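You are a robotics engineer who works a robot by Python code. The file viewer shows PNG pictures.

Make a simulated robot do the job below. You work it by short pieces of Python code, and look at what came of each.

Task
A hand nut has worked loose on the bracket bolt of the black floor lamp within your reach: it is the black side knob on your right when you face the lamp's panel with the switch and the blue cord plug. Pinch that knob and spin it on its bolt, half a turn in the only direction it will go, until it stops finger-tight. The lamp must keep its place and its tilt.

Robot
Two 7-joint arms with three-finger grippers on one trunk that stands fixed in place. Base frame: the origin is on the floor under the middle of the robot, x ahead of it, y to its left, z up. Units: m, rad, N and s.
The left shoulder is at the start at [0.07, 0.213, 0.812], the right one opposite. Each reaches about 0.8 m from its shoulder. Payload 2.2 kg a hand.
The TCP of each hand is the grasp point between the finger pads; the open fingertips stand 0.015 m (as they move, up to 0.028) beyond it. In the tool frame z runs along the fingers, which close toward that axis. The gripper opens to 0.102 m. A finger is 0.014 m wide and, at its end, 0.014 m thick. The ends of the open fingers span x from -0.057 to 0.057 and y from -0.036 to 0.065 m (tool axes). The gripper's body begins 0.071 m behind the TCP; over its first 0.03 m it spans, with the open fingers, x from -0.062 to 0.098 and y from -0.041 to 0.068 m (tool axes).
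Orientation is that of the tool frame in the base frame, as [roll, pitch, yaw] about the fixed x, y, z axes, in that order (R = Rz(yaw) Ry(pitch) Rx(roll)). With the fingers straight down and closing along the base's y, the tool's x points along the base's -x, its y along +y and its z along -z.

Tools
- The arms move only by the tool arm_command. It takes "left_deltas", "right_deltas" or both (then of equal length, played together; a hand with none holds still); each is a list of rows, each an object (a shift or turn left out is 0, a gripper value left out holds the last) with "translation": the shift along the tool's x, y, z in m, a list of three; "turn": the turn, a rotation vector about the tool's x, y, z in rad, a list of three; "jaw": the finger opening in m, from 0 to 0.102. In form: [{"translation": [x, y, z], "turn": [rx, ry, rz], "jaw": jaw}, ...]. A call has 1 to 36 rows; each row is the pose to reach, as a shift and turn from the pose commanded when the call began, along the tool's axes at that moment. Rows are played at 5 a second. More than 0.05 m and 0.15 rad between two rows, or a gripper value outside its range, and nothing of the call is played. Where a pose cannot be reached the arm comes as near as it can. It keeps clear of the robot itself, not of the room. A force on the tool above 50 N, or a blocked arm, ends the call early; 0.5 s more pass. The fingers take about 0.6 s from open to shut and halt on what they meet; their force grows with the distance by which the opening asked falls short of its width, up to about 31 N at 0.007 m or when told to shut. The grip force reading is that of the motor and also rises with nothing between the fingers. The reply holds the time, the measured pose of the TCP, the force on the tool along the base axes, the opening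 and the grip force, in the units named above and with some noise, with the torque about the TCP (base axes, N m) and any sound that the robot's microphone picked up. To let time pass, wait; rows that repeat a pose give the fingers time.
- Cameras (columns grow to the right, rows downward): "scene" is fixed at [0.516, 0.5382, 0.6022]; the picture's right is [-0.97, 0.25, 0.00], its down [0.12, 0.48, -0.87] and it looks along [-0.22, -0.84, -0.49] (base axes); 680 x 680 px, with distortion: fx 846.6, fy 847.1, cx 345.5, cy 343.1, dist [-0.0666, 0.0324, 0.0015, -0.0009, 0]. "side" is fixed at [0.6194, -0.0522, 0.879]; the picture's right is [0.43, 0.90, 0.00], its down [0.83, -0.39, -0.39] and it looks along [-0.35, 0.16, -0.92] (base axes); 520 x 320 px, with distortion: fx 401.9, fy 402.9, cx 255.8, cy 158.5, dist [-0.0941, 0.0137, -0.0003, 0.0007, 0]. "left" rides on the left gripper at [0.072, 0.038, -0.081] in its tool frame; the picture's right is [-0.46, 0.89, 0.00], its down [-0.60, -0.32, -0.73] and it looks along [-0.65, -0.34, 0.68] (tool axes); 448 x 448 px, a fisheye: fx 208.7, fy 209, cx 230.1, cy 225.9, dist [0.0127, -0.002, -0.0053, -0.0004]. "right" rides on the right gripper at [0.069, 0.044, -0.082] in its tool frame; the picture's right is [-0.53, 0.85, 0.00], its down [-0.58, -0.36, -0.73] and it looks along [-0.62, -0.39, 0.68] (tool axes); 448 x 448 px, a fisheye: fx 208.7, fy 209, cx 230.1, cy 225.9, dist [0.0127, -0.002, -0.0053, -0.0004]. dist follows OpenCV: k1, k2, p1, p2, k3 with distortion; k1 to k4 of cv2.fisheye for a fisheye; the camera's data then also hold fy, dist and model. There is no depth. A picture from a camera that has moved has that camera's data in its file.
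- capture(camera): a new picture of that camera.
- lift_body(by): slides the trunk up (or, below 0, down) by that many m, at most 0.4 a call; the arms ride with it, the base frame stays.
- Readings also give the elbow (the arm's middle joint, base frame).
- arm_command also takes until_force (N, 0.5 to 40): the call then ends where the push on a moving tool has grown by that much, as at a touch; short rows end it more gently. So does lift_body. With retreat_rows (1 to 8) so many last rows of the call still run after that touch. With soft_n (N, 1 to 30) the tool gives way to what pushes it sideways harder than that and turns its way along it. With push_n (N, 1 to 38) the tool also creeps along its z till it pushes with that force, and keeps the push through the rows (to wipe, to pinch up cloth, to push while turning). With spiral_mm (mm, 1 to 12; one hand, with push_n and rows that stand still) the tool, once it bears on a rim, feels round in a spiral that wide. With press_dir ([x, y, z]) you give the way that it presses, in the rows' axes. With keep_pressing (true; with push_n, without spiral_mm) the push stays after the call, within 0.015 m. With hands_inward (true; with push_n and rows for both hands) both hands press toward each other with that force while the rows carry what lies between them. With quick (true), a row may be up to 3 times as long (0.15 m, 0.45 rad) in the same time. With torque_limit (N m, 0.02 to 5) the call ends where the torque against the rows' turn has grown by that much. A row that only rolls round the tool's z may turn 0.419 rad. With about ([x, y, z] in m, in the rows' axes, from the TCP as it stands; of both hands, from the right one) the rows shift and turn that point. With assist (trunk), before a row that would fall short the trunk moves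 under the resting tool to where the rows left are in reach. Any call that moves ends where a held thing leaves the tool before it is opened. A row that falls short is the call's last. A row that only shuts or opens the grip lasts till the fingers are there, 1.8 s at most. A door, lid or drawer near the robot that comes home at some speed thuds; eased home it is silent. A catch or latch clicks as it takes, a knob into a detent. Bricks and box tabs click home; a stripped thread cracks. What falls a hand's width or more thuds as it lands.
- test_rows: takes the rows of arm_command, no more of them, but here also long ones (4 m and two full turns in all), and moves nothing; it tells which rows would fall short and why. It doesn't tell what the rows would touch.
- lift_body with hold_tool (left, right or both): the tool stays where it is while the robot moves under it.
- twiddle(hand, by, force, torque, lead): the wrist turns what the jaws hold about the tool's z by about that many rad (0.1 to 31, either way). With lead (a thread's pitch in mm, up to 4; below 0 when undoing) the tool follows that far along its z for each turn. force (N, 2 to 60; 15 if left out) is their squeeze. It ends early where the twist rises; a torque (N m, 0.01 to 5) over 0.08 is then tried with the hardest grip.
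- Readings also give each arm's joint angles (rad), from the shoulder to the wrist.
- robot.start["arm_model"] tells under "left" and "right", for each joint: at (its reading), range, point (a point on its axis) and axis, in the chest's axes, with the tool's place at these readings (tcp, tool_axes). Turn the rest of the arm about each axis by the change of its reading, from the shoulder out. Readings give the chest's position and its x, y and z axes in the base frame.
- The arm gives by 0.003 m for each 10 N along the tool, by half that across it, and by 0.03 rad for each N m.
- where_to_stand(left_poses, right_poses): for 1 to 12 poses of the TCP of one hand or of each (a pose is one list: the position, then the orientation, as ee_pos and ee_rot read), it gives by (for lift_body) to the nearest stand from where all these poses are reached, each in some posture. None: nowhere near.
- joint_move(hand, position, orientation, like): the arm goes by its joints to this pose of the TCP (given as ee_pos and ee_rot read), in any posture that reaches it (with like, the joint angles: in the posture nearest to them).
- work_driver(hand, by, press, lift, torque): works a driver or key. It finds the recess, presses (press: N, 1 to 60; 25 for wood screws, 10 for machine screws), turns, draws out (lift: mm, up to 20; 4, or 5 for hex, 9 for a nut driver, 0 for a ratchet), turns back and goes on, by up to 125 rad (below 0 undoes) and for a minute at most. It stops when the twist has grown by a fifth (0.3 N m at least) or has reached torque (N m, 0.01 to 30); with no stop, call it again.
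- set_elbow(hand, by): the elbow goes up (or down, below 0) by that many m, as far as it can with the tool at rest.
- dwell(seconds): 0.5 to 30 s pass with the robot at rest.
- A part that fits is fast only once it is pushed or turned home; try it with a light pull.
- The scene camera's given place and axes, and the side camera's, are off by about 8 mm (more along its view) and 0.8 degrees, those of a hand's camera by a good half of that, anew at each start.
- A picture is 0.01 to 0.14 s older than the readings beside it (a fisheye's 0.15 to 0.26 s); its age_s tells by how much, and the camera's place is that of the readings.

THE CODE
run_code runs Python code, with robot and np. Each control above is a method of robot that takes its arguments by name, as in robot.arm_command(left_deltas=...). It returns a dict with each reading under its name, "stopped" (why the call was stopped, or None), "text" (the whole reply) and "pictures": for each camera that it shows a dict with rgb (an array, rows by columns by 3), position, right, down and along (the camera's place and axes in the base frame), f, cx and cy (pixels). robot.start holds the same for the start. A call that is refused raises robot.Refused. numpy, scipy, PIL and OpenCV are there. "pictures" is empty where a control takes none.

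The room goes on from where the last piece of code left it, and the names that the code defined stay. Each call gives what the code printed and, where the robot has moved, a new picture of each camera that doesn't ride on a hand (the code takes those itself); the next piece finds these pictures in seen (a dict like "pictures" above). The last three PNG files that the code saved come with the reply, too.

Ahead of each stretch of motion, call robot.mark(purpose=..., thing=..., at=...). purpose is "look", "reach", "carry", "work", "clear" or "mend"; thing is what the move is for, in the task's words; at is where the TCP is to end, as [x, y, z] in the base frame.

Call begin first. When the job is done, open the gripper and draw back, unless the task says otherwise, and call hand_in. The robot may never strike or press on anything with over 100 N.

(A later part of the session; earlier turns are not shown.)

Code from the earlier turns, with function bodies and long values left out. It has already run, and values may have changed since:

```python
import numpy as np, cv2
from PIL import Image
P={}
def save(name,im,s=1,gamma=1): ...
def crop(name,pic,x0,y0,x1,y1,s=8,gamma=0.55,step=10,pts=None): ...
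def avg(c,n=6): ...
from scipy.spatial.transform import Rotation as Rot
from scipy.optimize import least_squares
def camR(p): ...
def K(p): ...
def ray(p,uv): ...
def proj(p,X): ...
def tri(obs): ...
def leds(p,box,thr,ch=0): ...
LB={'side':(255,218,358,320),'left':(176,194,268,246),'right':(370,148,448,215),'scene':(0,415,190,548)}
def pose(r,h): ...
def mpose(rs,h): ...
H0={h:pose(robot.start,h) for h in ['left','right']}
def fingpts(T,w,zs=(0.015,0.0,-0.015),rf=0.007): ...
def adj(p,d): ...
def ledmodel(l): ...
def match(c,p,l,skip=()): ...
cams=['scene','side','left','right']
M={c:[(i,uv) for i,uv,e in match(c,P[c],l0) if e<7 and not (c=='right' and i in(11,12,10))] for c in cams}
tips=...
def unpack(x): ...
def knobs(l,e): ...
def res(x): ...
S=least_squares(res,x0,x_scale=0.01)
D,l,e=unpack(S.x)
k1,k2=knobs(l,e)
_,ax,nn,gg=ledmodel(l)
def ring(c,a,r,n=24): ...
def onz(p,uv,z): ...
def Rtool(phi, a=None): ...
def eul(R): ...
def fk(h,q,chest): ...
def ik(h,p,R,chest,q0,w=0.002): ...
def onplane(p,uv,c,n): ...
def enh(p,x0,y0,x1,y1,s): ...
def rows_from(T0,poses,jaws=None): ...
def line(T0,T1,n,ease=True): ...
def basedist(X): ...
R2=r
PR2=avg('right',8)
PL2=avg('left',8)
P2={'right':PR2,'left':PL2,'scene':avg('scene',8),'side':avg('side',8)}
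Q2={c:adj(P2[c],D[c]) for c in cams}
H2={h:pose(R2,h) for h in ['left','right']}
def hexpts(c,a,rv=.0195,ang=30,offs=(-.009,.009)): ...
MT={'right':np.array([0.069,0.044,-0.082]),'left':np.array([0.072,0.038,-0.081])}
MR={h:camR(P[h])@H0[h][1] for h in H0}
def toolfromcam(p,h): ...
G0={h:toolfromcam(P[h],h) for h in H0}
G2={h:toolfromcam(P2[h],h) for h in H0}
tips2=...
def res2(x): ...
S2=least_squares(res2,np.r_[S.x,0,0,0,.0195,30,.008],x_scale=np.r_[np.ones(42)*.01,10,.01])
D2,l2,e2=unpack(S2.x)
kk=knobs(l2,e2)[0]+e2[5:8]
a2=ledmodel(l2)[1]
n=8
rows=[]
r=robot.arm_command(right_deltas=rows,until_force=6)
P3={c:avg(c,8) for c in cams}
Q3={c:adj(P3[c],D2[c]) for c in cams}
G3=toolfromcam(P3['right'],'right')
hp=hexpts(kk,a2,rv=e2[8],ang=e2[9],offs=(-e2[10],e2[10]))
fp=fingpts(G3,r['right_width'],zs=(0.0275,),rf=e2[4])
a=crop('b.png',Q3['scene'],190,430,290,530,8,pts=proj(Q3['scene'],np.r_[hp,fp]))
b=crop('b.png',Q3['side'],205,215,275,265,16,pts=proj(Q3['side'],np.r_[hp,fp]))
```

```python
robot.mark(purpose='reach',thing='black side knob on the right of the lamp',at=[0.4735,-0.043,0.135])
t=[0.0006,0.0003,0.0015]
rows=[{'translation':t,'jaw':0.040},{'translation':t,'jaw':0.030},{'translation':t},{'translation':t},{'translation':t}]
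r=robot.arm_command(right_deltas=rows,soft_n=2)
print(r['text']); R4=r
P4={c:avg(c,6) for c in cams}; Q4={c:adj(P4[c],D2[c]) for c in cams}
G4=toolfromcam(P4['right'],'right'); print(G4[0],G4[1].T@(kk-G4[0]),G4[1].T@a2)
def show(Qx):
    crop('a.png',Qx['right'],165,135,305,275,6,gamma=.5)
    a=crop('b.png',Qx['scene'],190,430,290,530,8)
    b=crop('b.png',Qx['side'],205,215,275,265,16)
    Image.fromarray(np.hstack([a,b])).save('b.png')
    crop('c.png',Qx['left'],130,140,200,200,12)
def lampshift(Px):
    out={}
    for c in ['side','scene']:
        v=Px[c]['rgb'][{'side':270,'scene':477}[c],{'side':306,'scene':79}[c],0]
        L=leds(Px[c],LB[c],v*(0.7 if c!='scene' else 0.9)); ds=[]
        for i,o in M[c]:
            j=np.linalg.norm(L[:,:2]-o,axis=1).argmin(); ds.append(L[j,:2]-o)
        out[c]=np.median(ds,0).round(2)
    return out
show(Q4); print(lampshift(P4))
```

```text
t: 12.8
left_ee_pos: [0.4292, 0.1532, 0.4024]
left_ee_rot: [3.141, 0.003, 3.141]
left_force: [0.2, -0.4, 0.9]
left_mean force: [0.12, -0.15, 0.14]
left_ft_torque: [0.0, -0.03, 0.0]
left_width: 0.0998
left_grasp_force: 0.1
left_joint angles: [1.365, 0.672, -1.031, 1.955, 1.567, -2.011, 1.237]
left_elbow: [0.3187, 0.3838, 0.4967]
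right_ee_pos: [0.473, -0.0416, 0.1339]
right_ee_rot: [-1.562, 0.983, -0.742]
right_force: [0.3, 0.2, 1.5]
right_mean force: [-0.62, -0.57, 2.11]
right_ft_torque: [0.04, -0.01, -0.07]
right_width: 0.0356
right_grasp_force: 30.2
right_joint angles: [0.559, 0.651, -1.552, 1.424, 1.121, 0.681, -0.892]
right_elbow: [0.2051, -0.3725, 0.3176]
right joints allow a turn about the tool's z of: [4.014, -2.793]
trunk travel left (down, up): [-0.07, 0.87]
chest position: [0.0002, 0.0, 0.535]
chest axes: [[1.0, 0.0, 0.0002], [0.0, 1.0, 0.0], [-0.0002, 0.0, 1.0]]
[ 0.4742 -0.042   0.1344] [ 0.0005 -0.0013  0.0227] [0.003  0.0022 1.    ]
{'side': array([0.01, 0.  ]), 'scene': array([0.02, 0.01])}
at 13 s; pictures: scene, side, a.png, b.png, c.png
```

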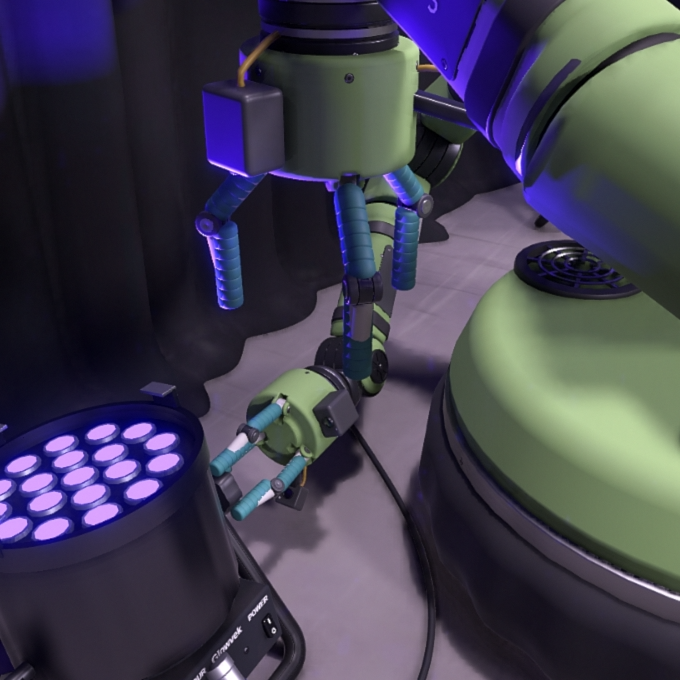

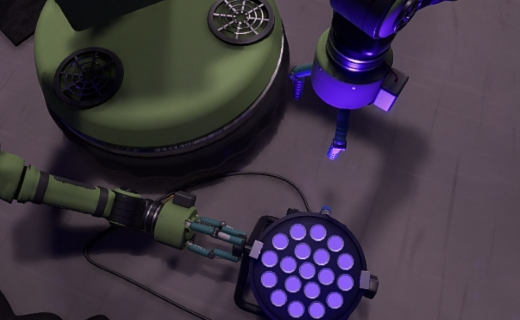

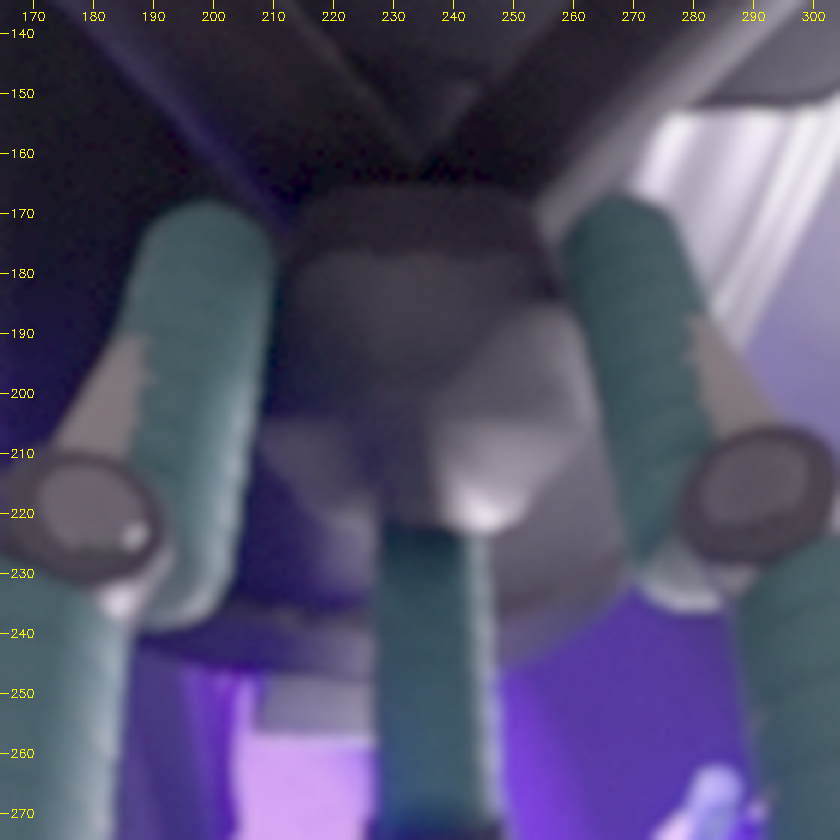

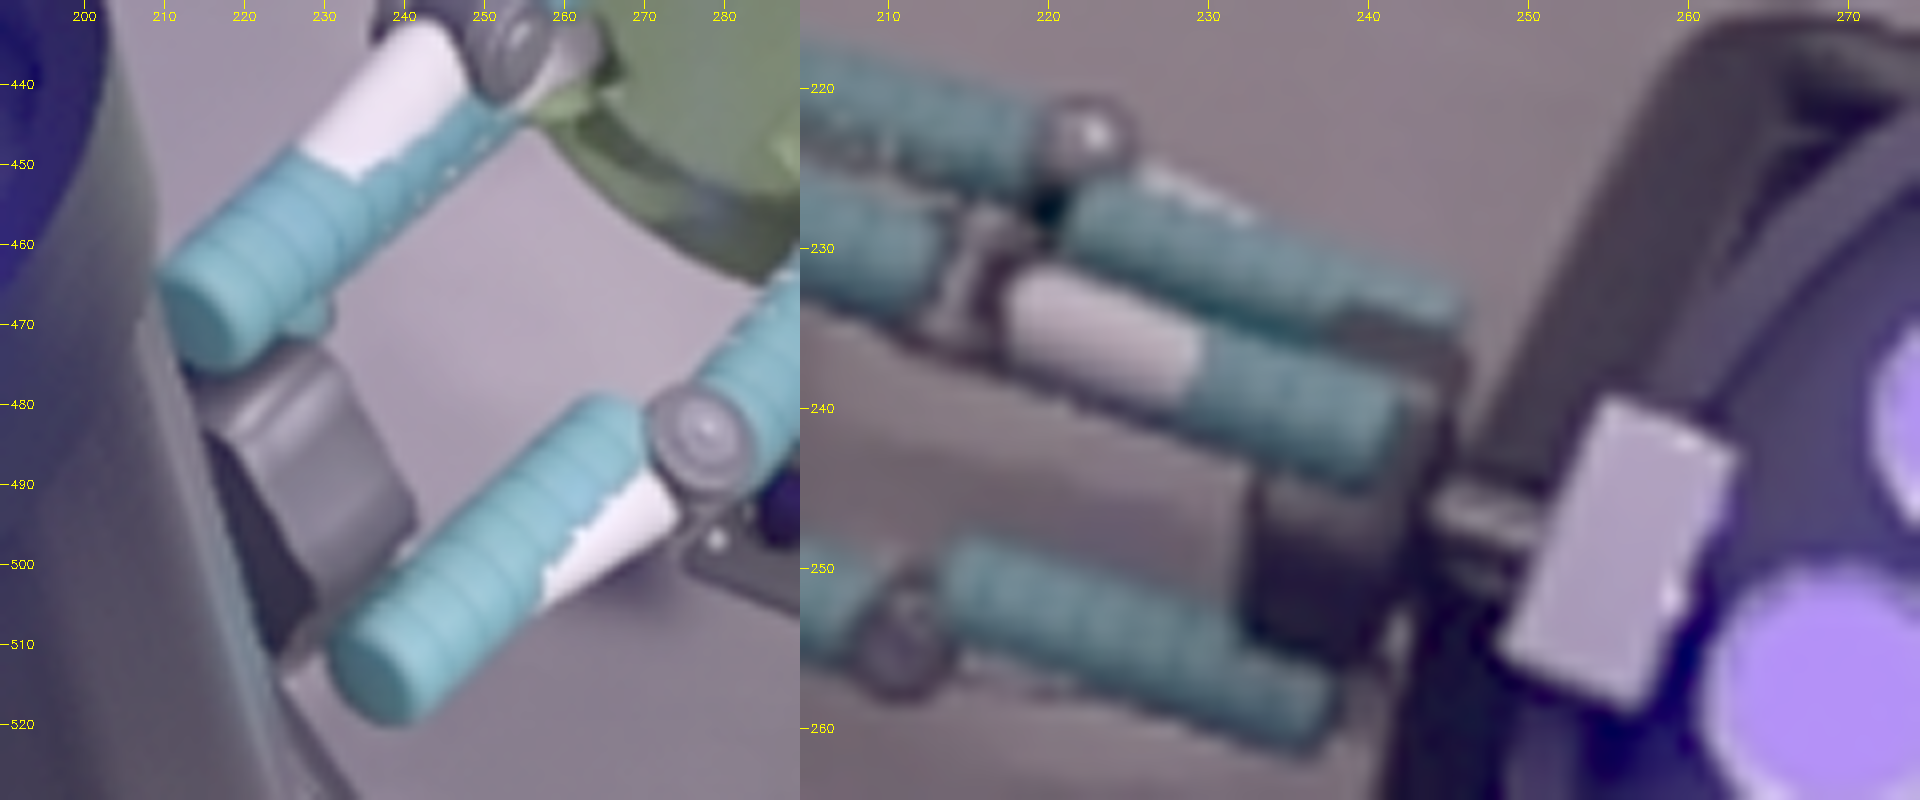

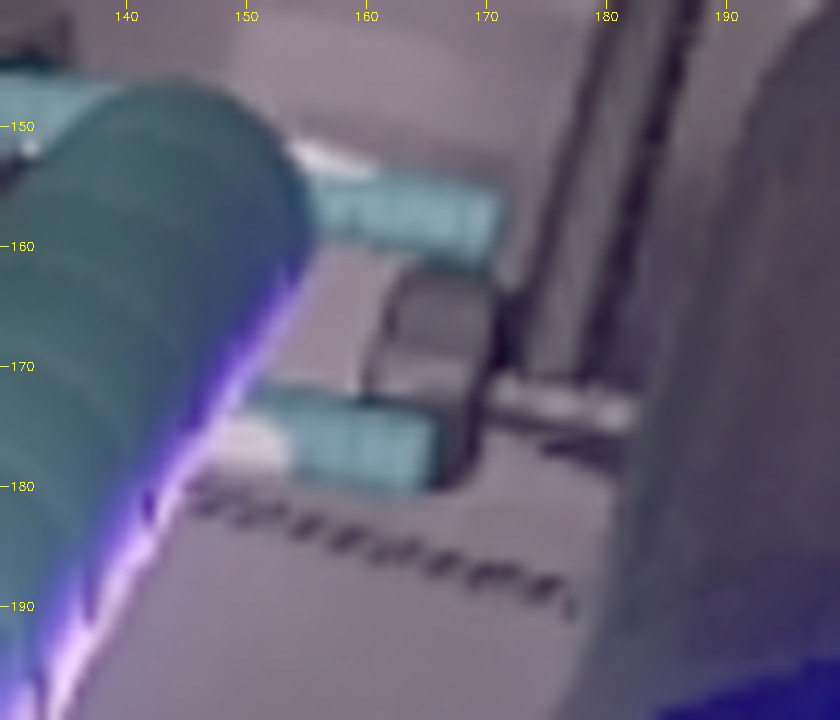

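```python
robot.mark(purpose='work',thing='black side knob (hand nut) on the bracket bolt',at=[float(v) for v in R4['right_ee_pos']])
inc=[.015,.02,.03,.05,.08,.11]+[.14]*16+[.11,.08,.06,.04,.03]
ang=np.cumsum(inc); print(len(ang),ang[-1])
rows=[{'turn':[0,0,float(a)]} for a in ang]
tr=robot.test_rows(right_deltas=rows+[{'turn':[0,0,3.0]},{'turn':[0,0,3.14]},{'turn':[0,0,3.28]},{'turn':[0,0,3.4]}])['text']; print(tr)
assert 'every row is in reach' in tr
r=robot.arm_command(right_deltas=rows,torque_limit=0.25,until_force=7)
print(r['text']); R5=r
def rolled(r):
    v=Rot.from_matrix(pose(R4,'right')[1].T@pose(r,'right')[1]).as_rotvec(); m=np.linalg.norm(v)
    return (m if v[2]>0 else 2*np.pi-m), 'twist', np.array(r['right_ft_torque'])@a2
print(rolled(r))
P5={c:avg(c,6) for c in cams}; Q5={c:adj(P5[c],D2[c]) for c in cams}
show(Q5); print(lampshift(P5))
```

```text
27 2.865000000000001
every row is in reach
t: 19.1
left_ee_pos: [0.4293, 0.1532, 0.4023]
left_ee_rot: [3.141, 0.003, 3.141]
left_force: [1.2, -0.1, -0.2]
left_ft_torque: [0.0, -0.01, 0.0]
left_width: 0.0998
left_grasp_force: 0.0
left_joint angles: [1.37, 0.67, -1.028, 1.951, 1.573, -2.014, 1.239]
left_elbow: [0.3202, 0.3777, 0.4959]
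right_ee_pos: [0.4733, -0.044, 0.1332]
right_ee_rot: [1.572, -0.703, 2.387]
right_force: [0.0, -0.9, -0.3]
right_ft_torque: [-0.12, 0.07, 0.03]
right_width: 0.0356
right_grasp_force: 30.2
right_joint angles: [0.733, 0.641, -1.824, 1.438, 1.347, 0.812, 1.885]
right_elbow: [0.2397, -0.3715, 0.3364]
right joints allow a turn about the tool's z of: [1.047, -5.585]
trunk travel left (down, up): [-0.07, 0.87]
chest position: [-0.0014, -0.0001, 0.533]
chest axes: [[1.0, 0.0, -0.0003], [0.0, 1.0, 0.0], [0.0003, 0.0, 1.0]]
(np.float64(2.861568155549592), 'twist', np.float64(-0.030721075503733975))
{'side': array([0.02, 0.02]), 'scene': array([0.01, 0.  ])}
at 19 s; pictures: scene, side, a.png, b.png, c.png
```

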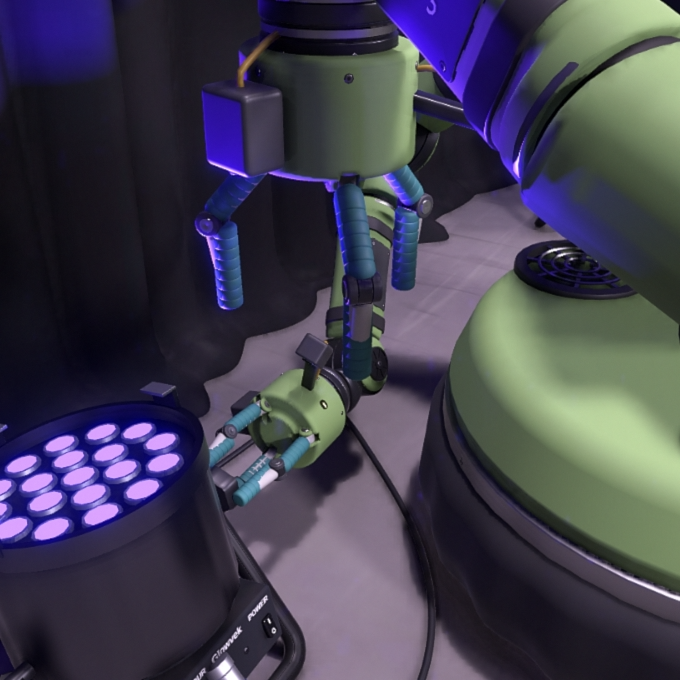

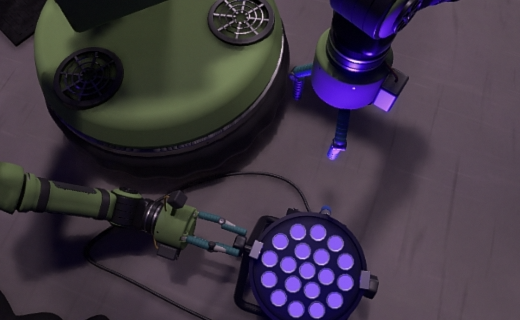

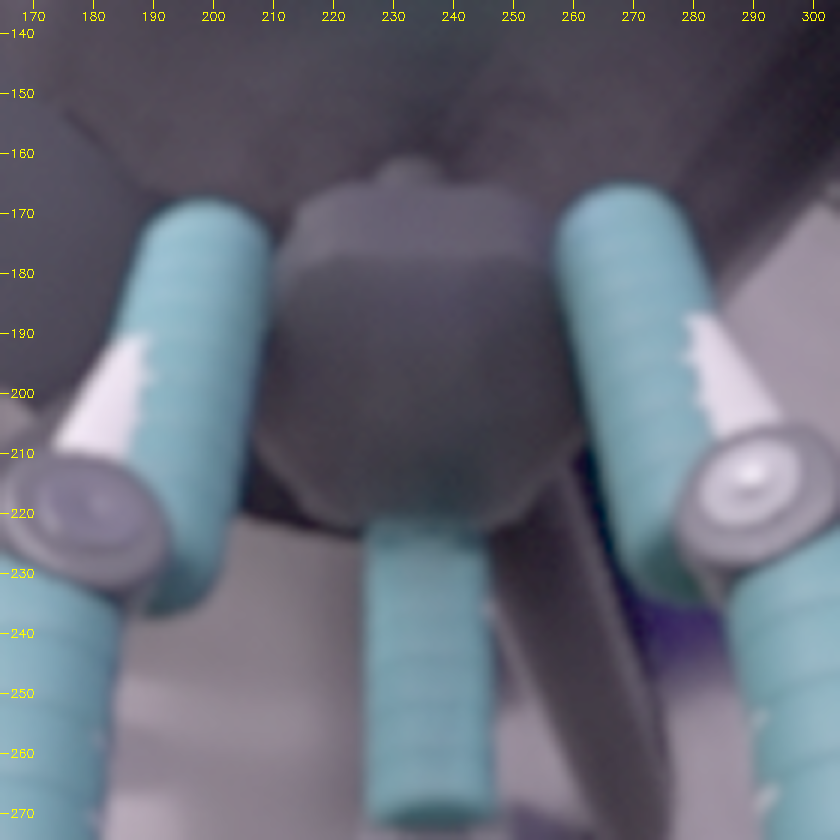

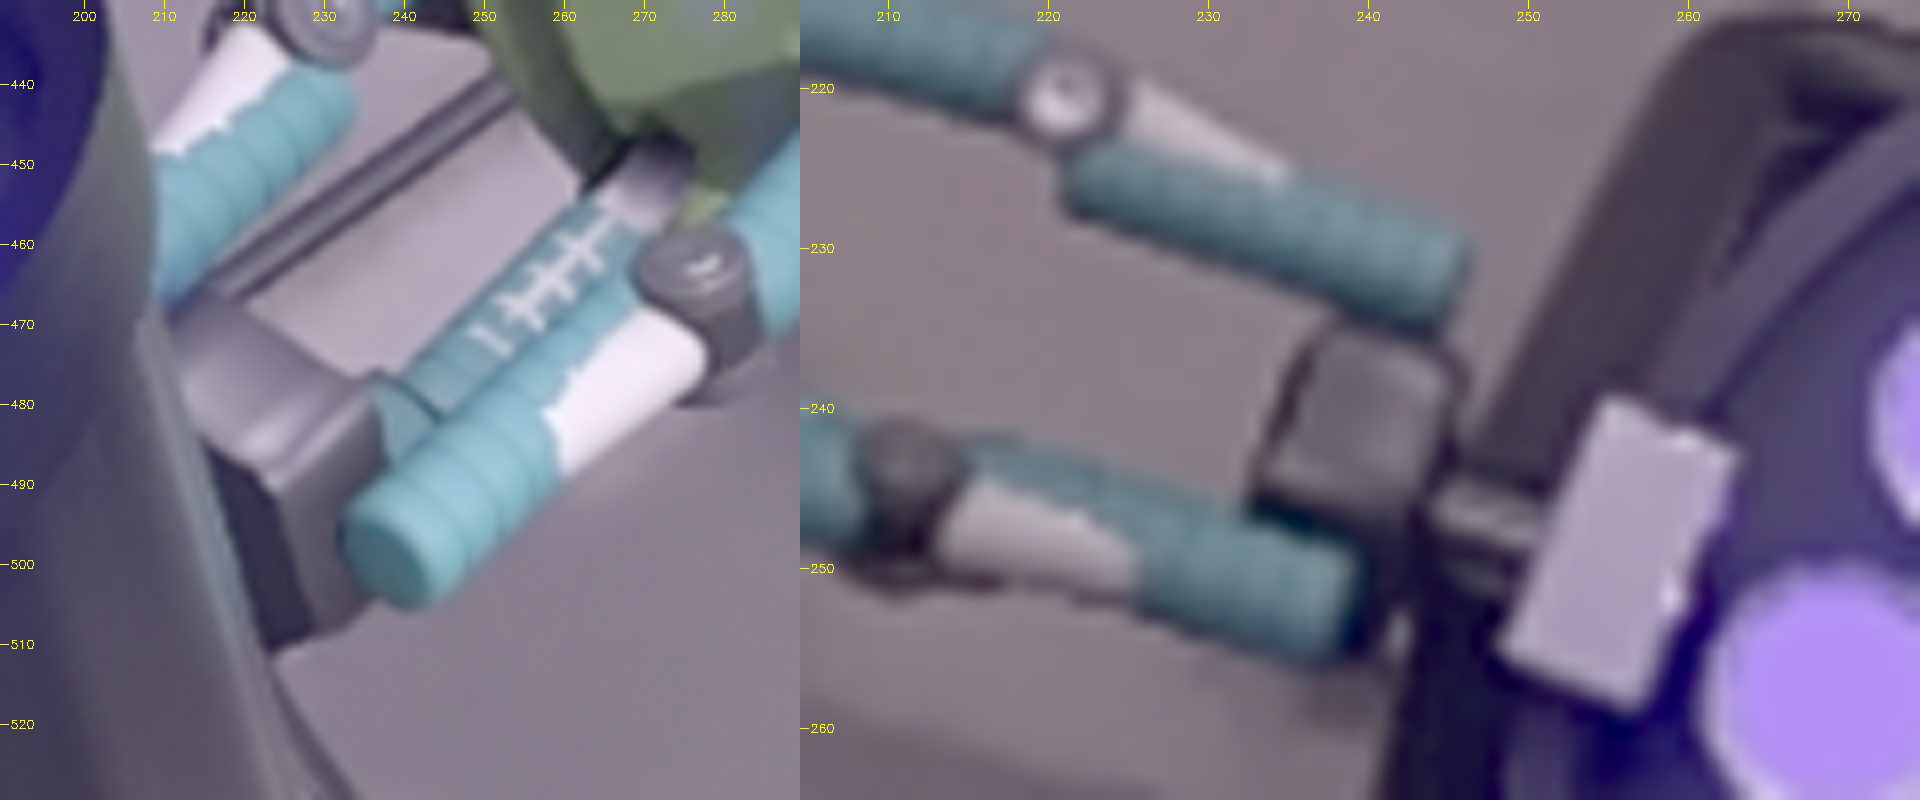

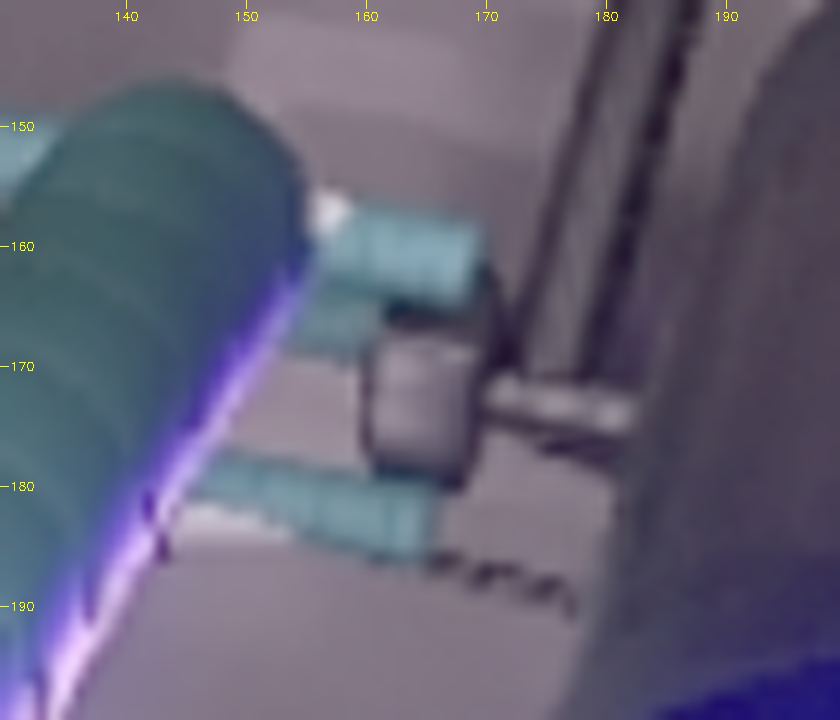

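```python
inc=[.028]*7+[.02]*2+[.011]*27
ang=np.cumsum(inc); print(len(ang),ang[-1])
rows=[{'turn':[0,0,float(a)]} for a in ang]
r=robot.arm_command(right_deltas=rows,torque_limit=0.22,until_force=7)
print(r['stopped']); print(r['text']); R6=r
print(rolled(r))
P6={c:avg(c,6) for c in cams}; Q6={c:adj(P6[c],D2[c]) for c in cams}
show(Q6); print(lampshift(P6))
```

```text
36 0.5330000000000003
stopped in row 17 (right hand): the torque grew by the amount asked; the commanded pose is now the measured one
t: 24.1
left_ee_pos: [0.4293, 0.1532, 0.4023]
left_ee_rot: [3.141, 0.003, 3.141]
left_force: [-0.8, -0.7, 0.3]
left_ft_torque: [0.02, 0.02, -0.01]
left_width: 0.0998
left_grasp_force: 0.1
left_joint angles: [1.372, 0.668, -1.028, 1.951, 1.573, -2.016, 1.239]
left_elbow: [0.3197, 0.3808, 0.4987]
right_ee_pos: [0.4731, -0.0439, 0.1331]
right_ee_rot: [1.573, -0.997, 2.385]
right_force: [-0.6, -1.6, 0.4]
right_ft_torque: [0.08, -0.02, 0.09]
right_width: 0.0356
right_grasp_force: 30.3
right_joint angles: [0.761, 0.635, -1.868, 1.442, 1.381, 0.834, 2.169]
right_elbow: [0.2418, -0.3698, 0.3391]
right joints allow a turn about the tool's z of: [0.873, -5.934]
trunk travel left (down, up): [-0.069, 0.871]
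chest position: [-0.0014, -0.0001, 0.5325]
chest axes: [[1.0, 0.0, -0.0002], [0.0, 1.0, 0.0], [0.0002, 0.0, 1.0]]
stopped in row 17 (right hand): the torque grew by the amount asked; the commanded pose is now the measured one
(np.float64(3.1555658113429814), 'twist', np.float64(0.039973274005503386))
{'side': array([0.01, 0.02]), 'scene': array([0.01, 0.  ])}
at 24 s; pictures: scene, side, a.png, b.png, c.png
```

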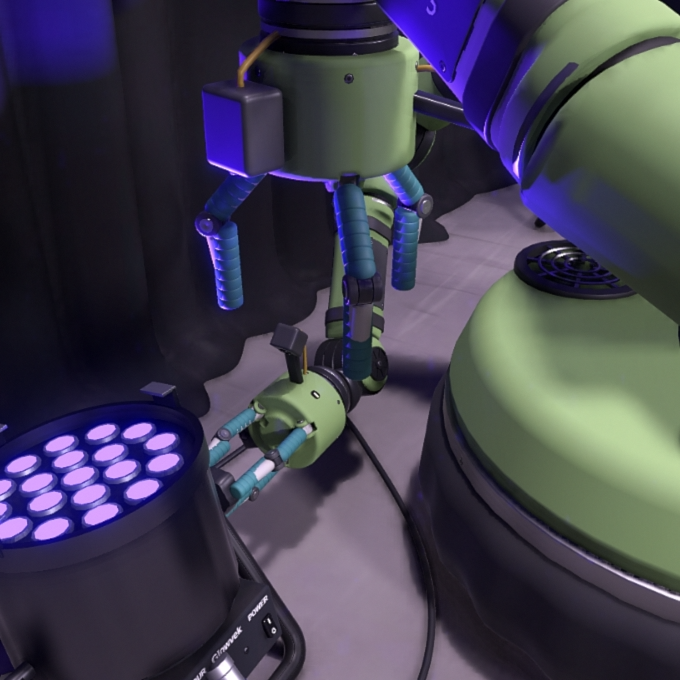

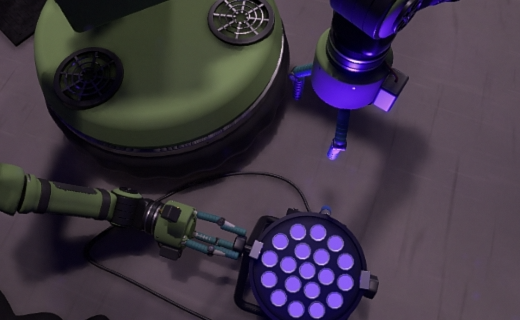

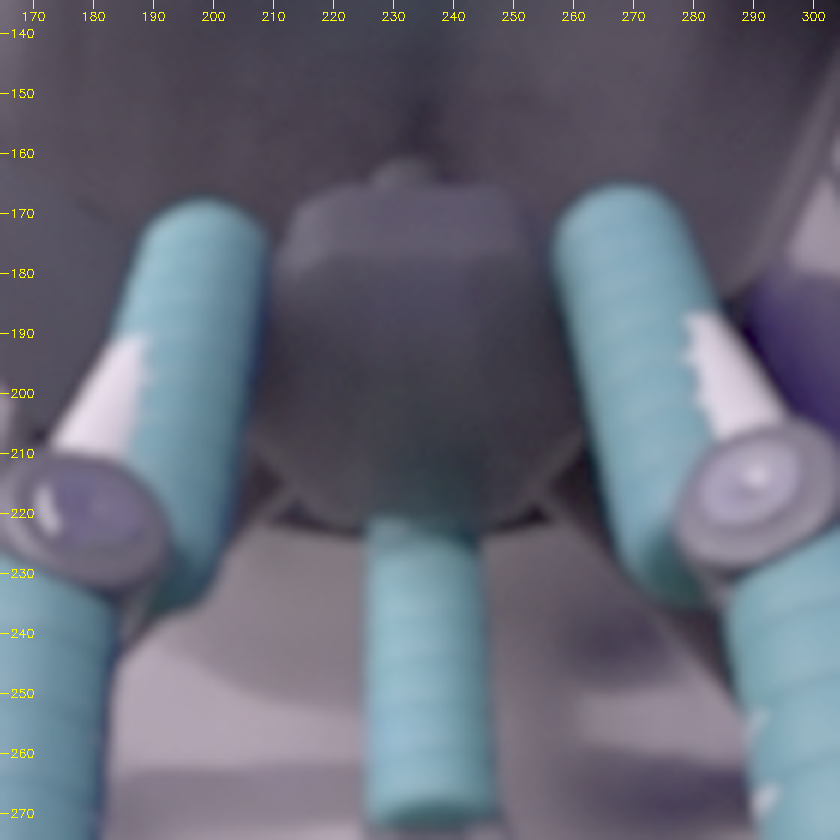

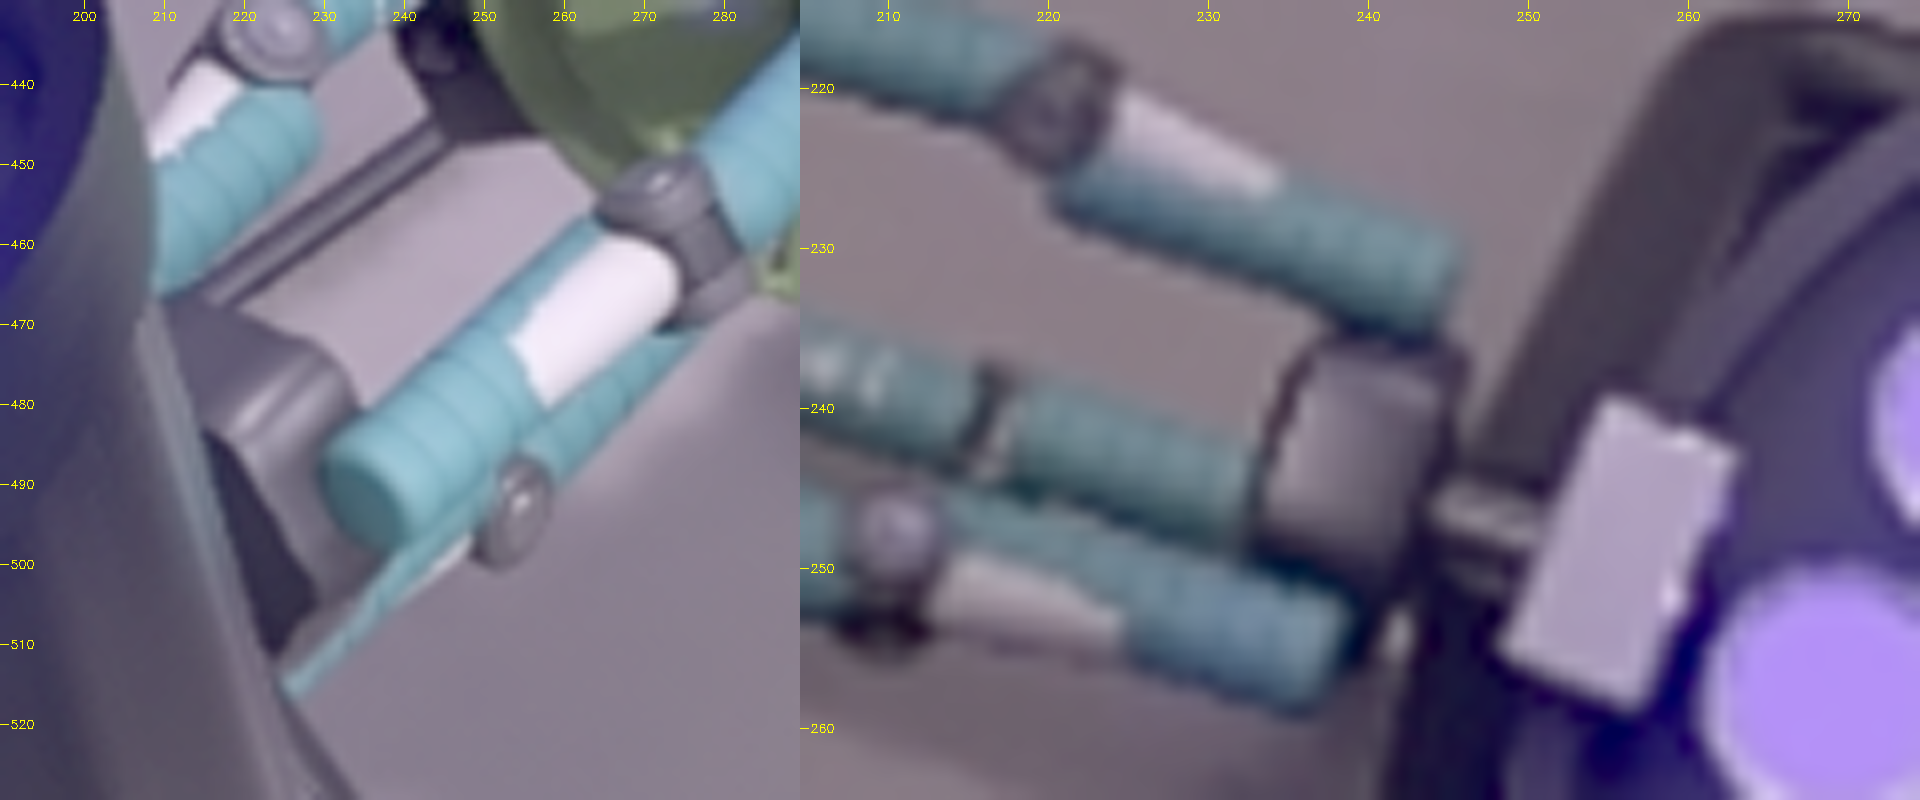

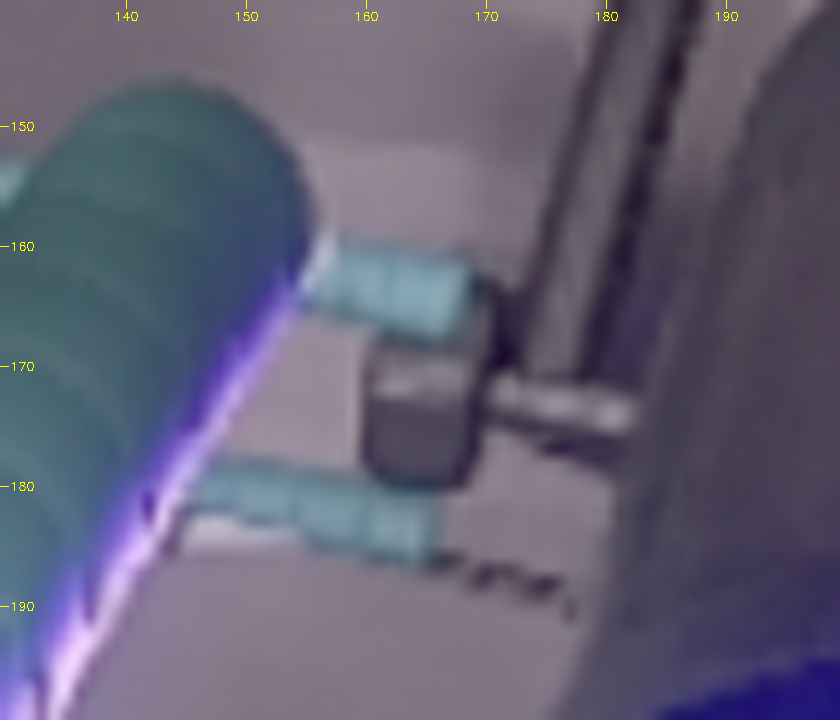

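```python
T6=pose(R6,'right'); end=T6[0]-a2*0.07+np.array([0,0,0.04])
robot.mark(purpose='clear',thing='black side knob',at=[float(v) for v in end])
path=[(0,0,.050),(0.004,0,.062),(0.014,0,.074),(0.028,0.003,.086),(0.043,0.011,.096),(0.056,0.022,.1),(0.065,0.033,.1),(0.07,0.04,.1)]
rows=rows_from(T6,[(T6[0]-T6[1][:,2]*b+[0,0,u],T6[1]) for b,u,j in path],[j for b,u,j in path])
tr=robot.test_rows(right_deltas=rows)['text']; print(tr)
assert 'every row is in reach' in tr
r=robot.arm_command(right_deltas=rows)
print(r['text']); R7=r
P7={c:avg(c,8) for c in cams}; Q7={c:adj(P7[c],D2[c]) for c in cams}
print(lampshift(P7))
a=crop('a.png',P['scene'],195,450,265,530,9); b=crop('a.png',P7['scene'],195,450,265,530,9)
Image.fromarray(np.hstack([a,b])).save('a.png')
a=crop('b.png',P['scene'],0,370,330,680,2,step=50); b=crop('b.png',P7['scene'],0,370,330,680,2,step=50)
Image.fromarray(np.hstack([a,b])).save('b.png')
save('hands.png',np.hstack([P7['left']['rgb'],P7['right']['rgb']]),2,0.55)
```

```text
every row is in reach
t: 26.3
left_ee_pos: [0.4292, 0.1533, 0.4023]
left_ee_rot: [3.141, 0.003, 3.141]
left_force: [0.5, -0.5, -0.3]
left_ft_torque: [0.0, -0.02, 0.04]
left_width: 0.0998
left_grasp_force: 0.1
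left_joint angles: [1.372, 0.668, -1.028, 1.951, 1.573, -2.016, 1.239]
left_elbow: [0.3197, 0.3808, 0.4987]
right_ee_pos: [0.4244, -0.0948, 0.1728]
right_ee_rot: [1.579, -0.997, 2.379]
right_force: [0.1, -0.1, 0.3]
right_ft_torque: [-0.01, 0.0, 0.0]
right_width: 0.0977
right_grasp_force: 0.1
right_joint angles: [0.75, 0.901, -1.873, 1.756, 1.358, 0.827, 2.082]
right_elbow: [0.205, -0.4312, 0.3716]
right joints allow a turn about the tool's z of: [0.873, -0.873]
trunk travel left (down, up): [-0.069, 0.871]
chest position: [-0.0015, -0.0001, 0.5325]
chest axes: [[1.0, 0.0, 0.0], [0.0, 1.0, 0.0], [0.0, 0.0, 1.0]]
{'side': array([0.01, 0.02]), 'scene': array([ 0.01, -0.  ])}
at 26 s; pictures: scene, side, a.png, b.png, hands.png
```

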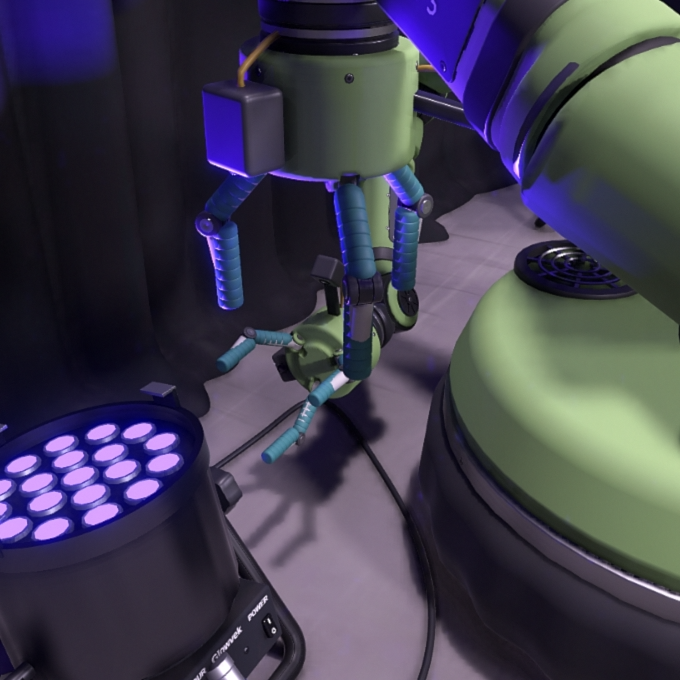

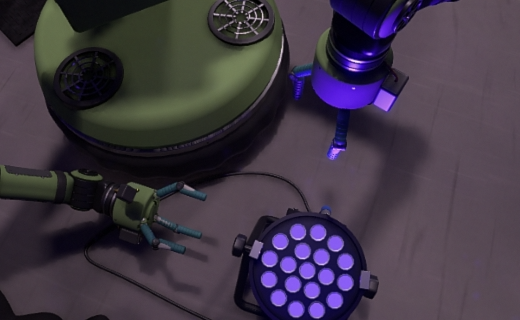

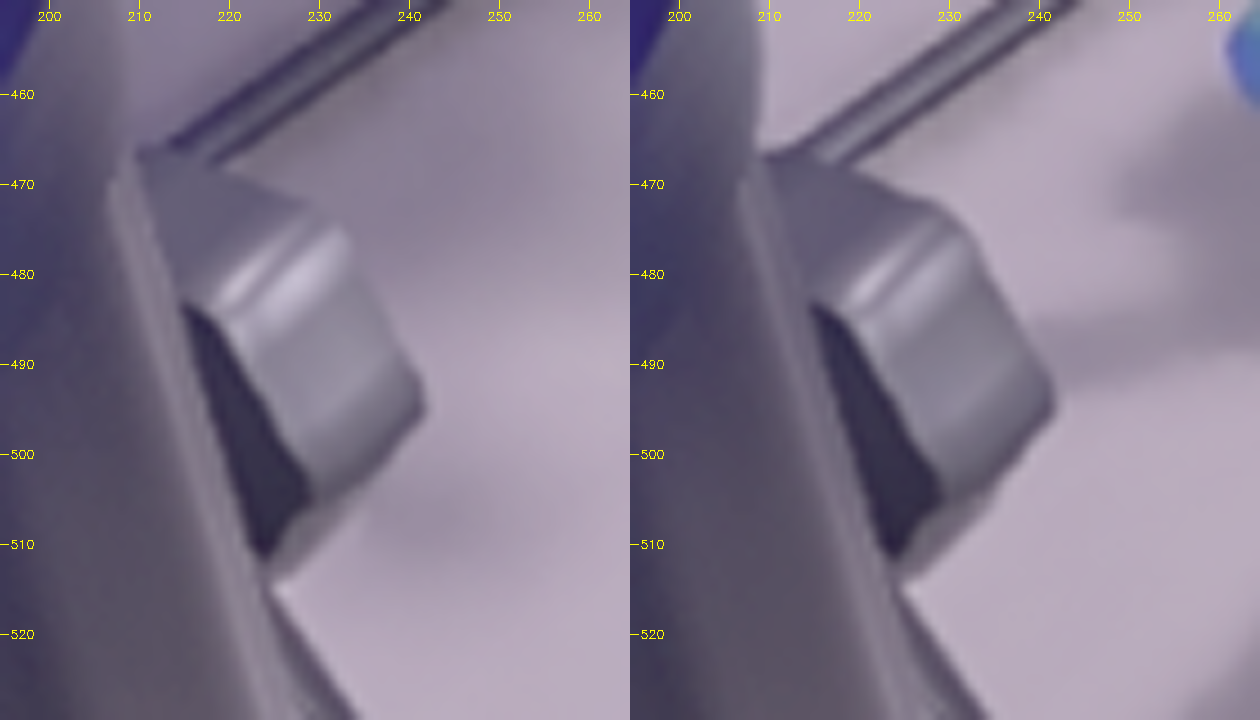

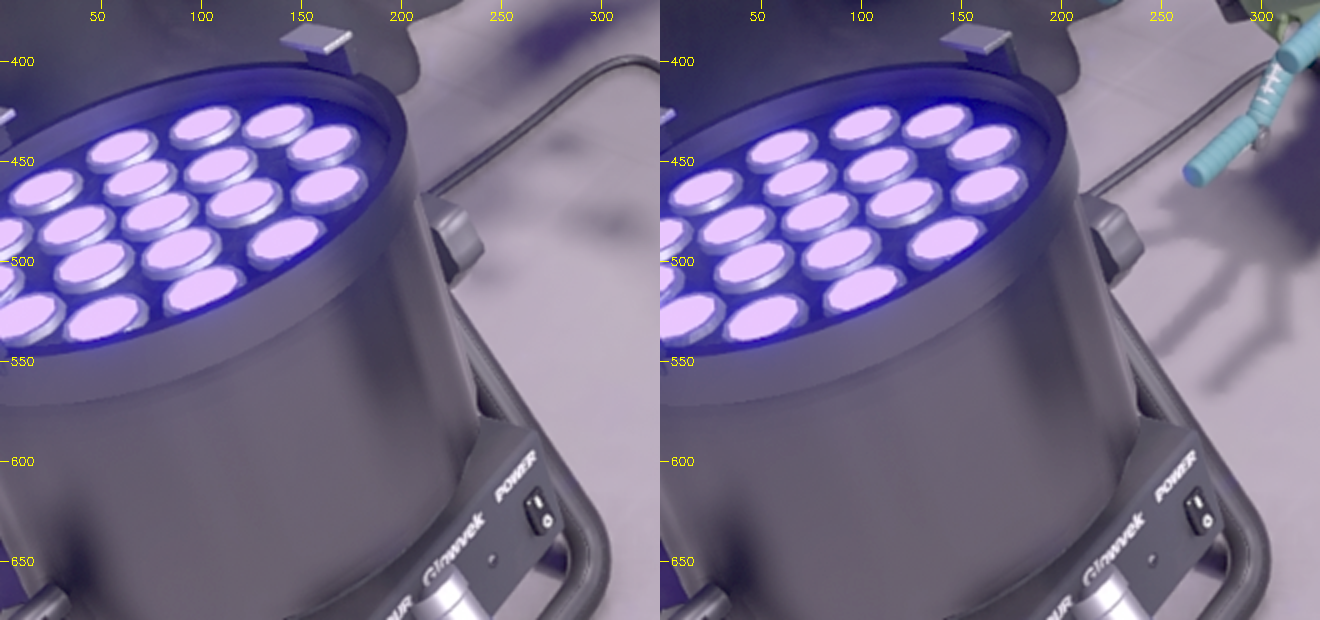

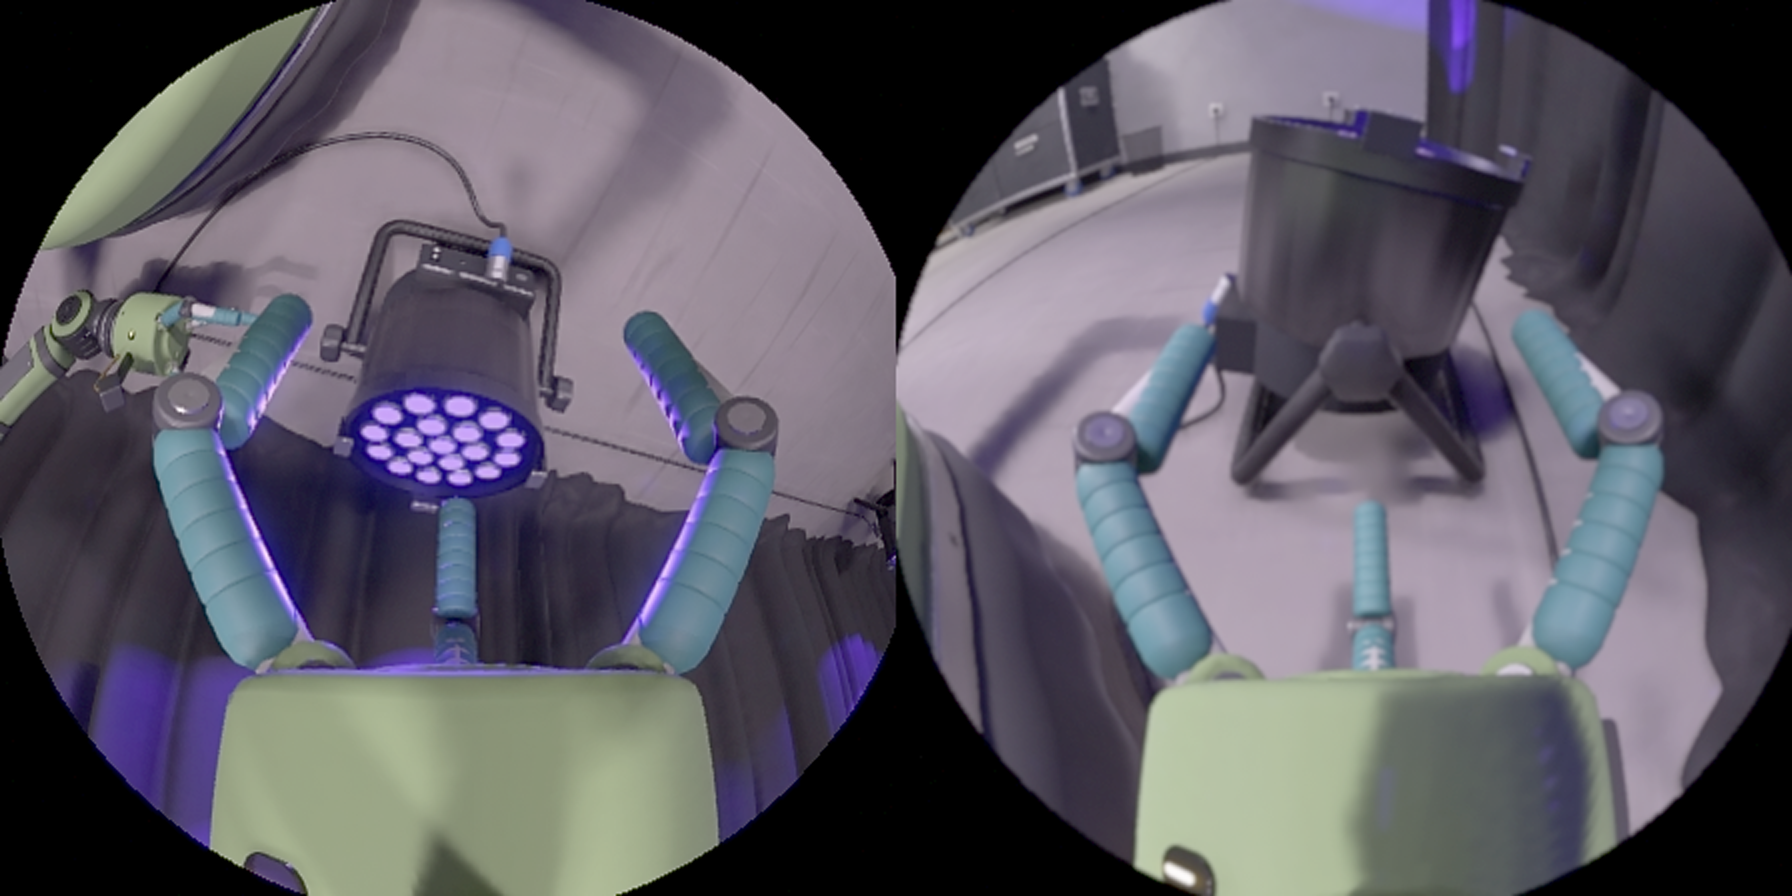

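Request:
hand_in()

```text
Handed in.
```

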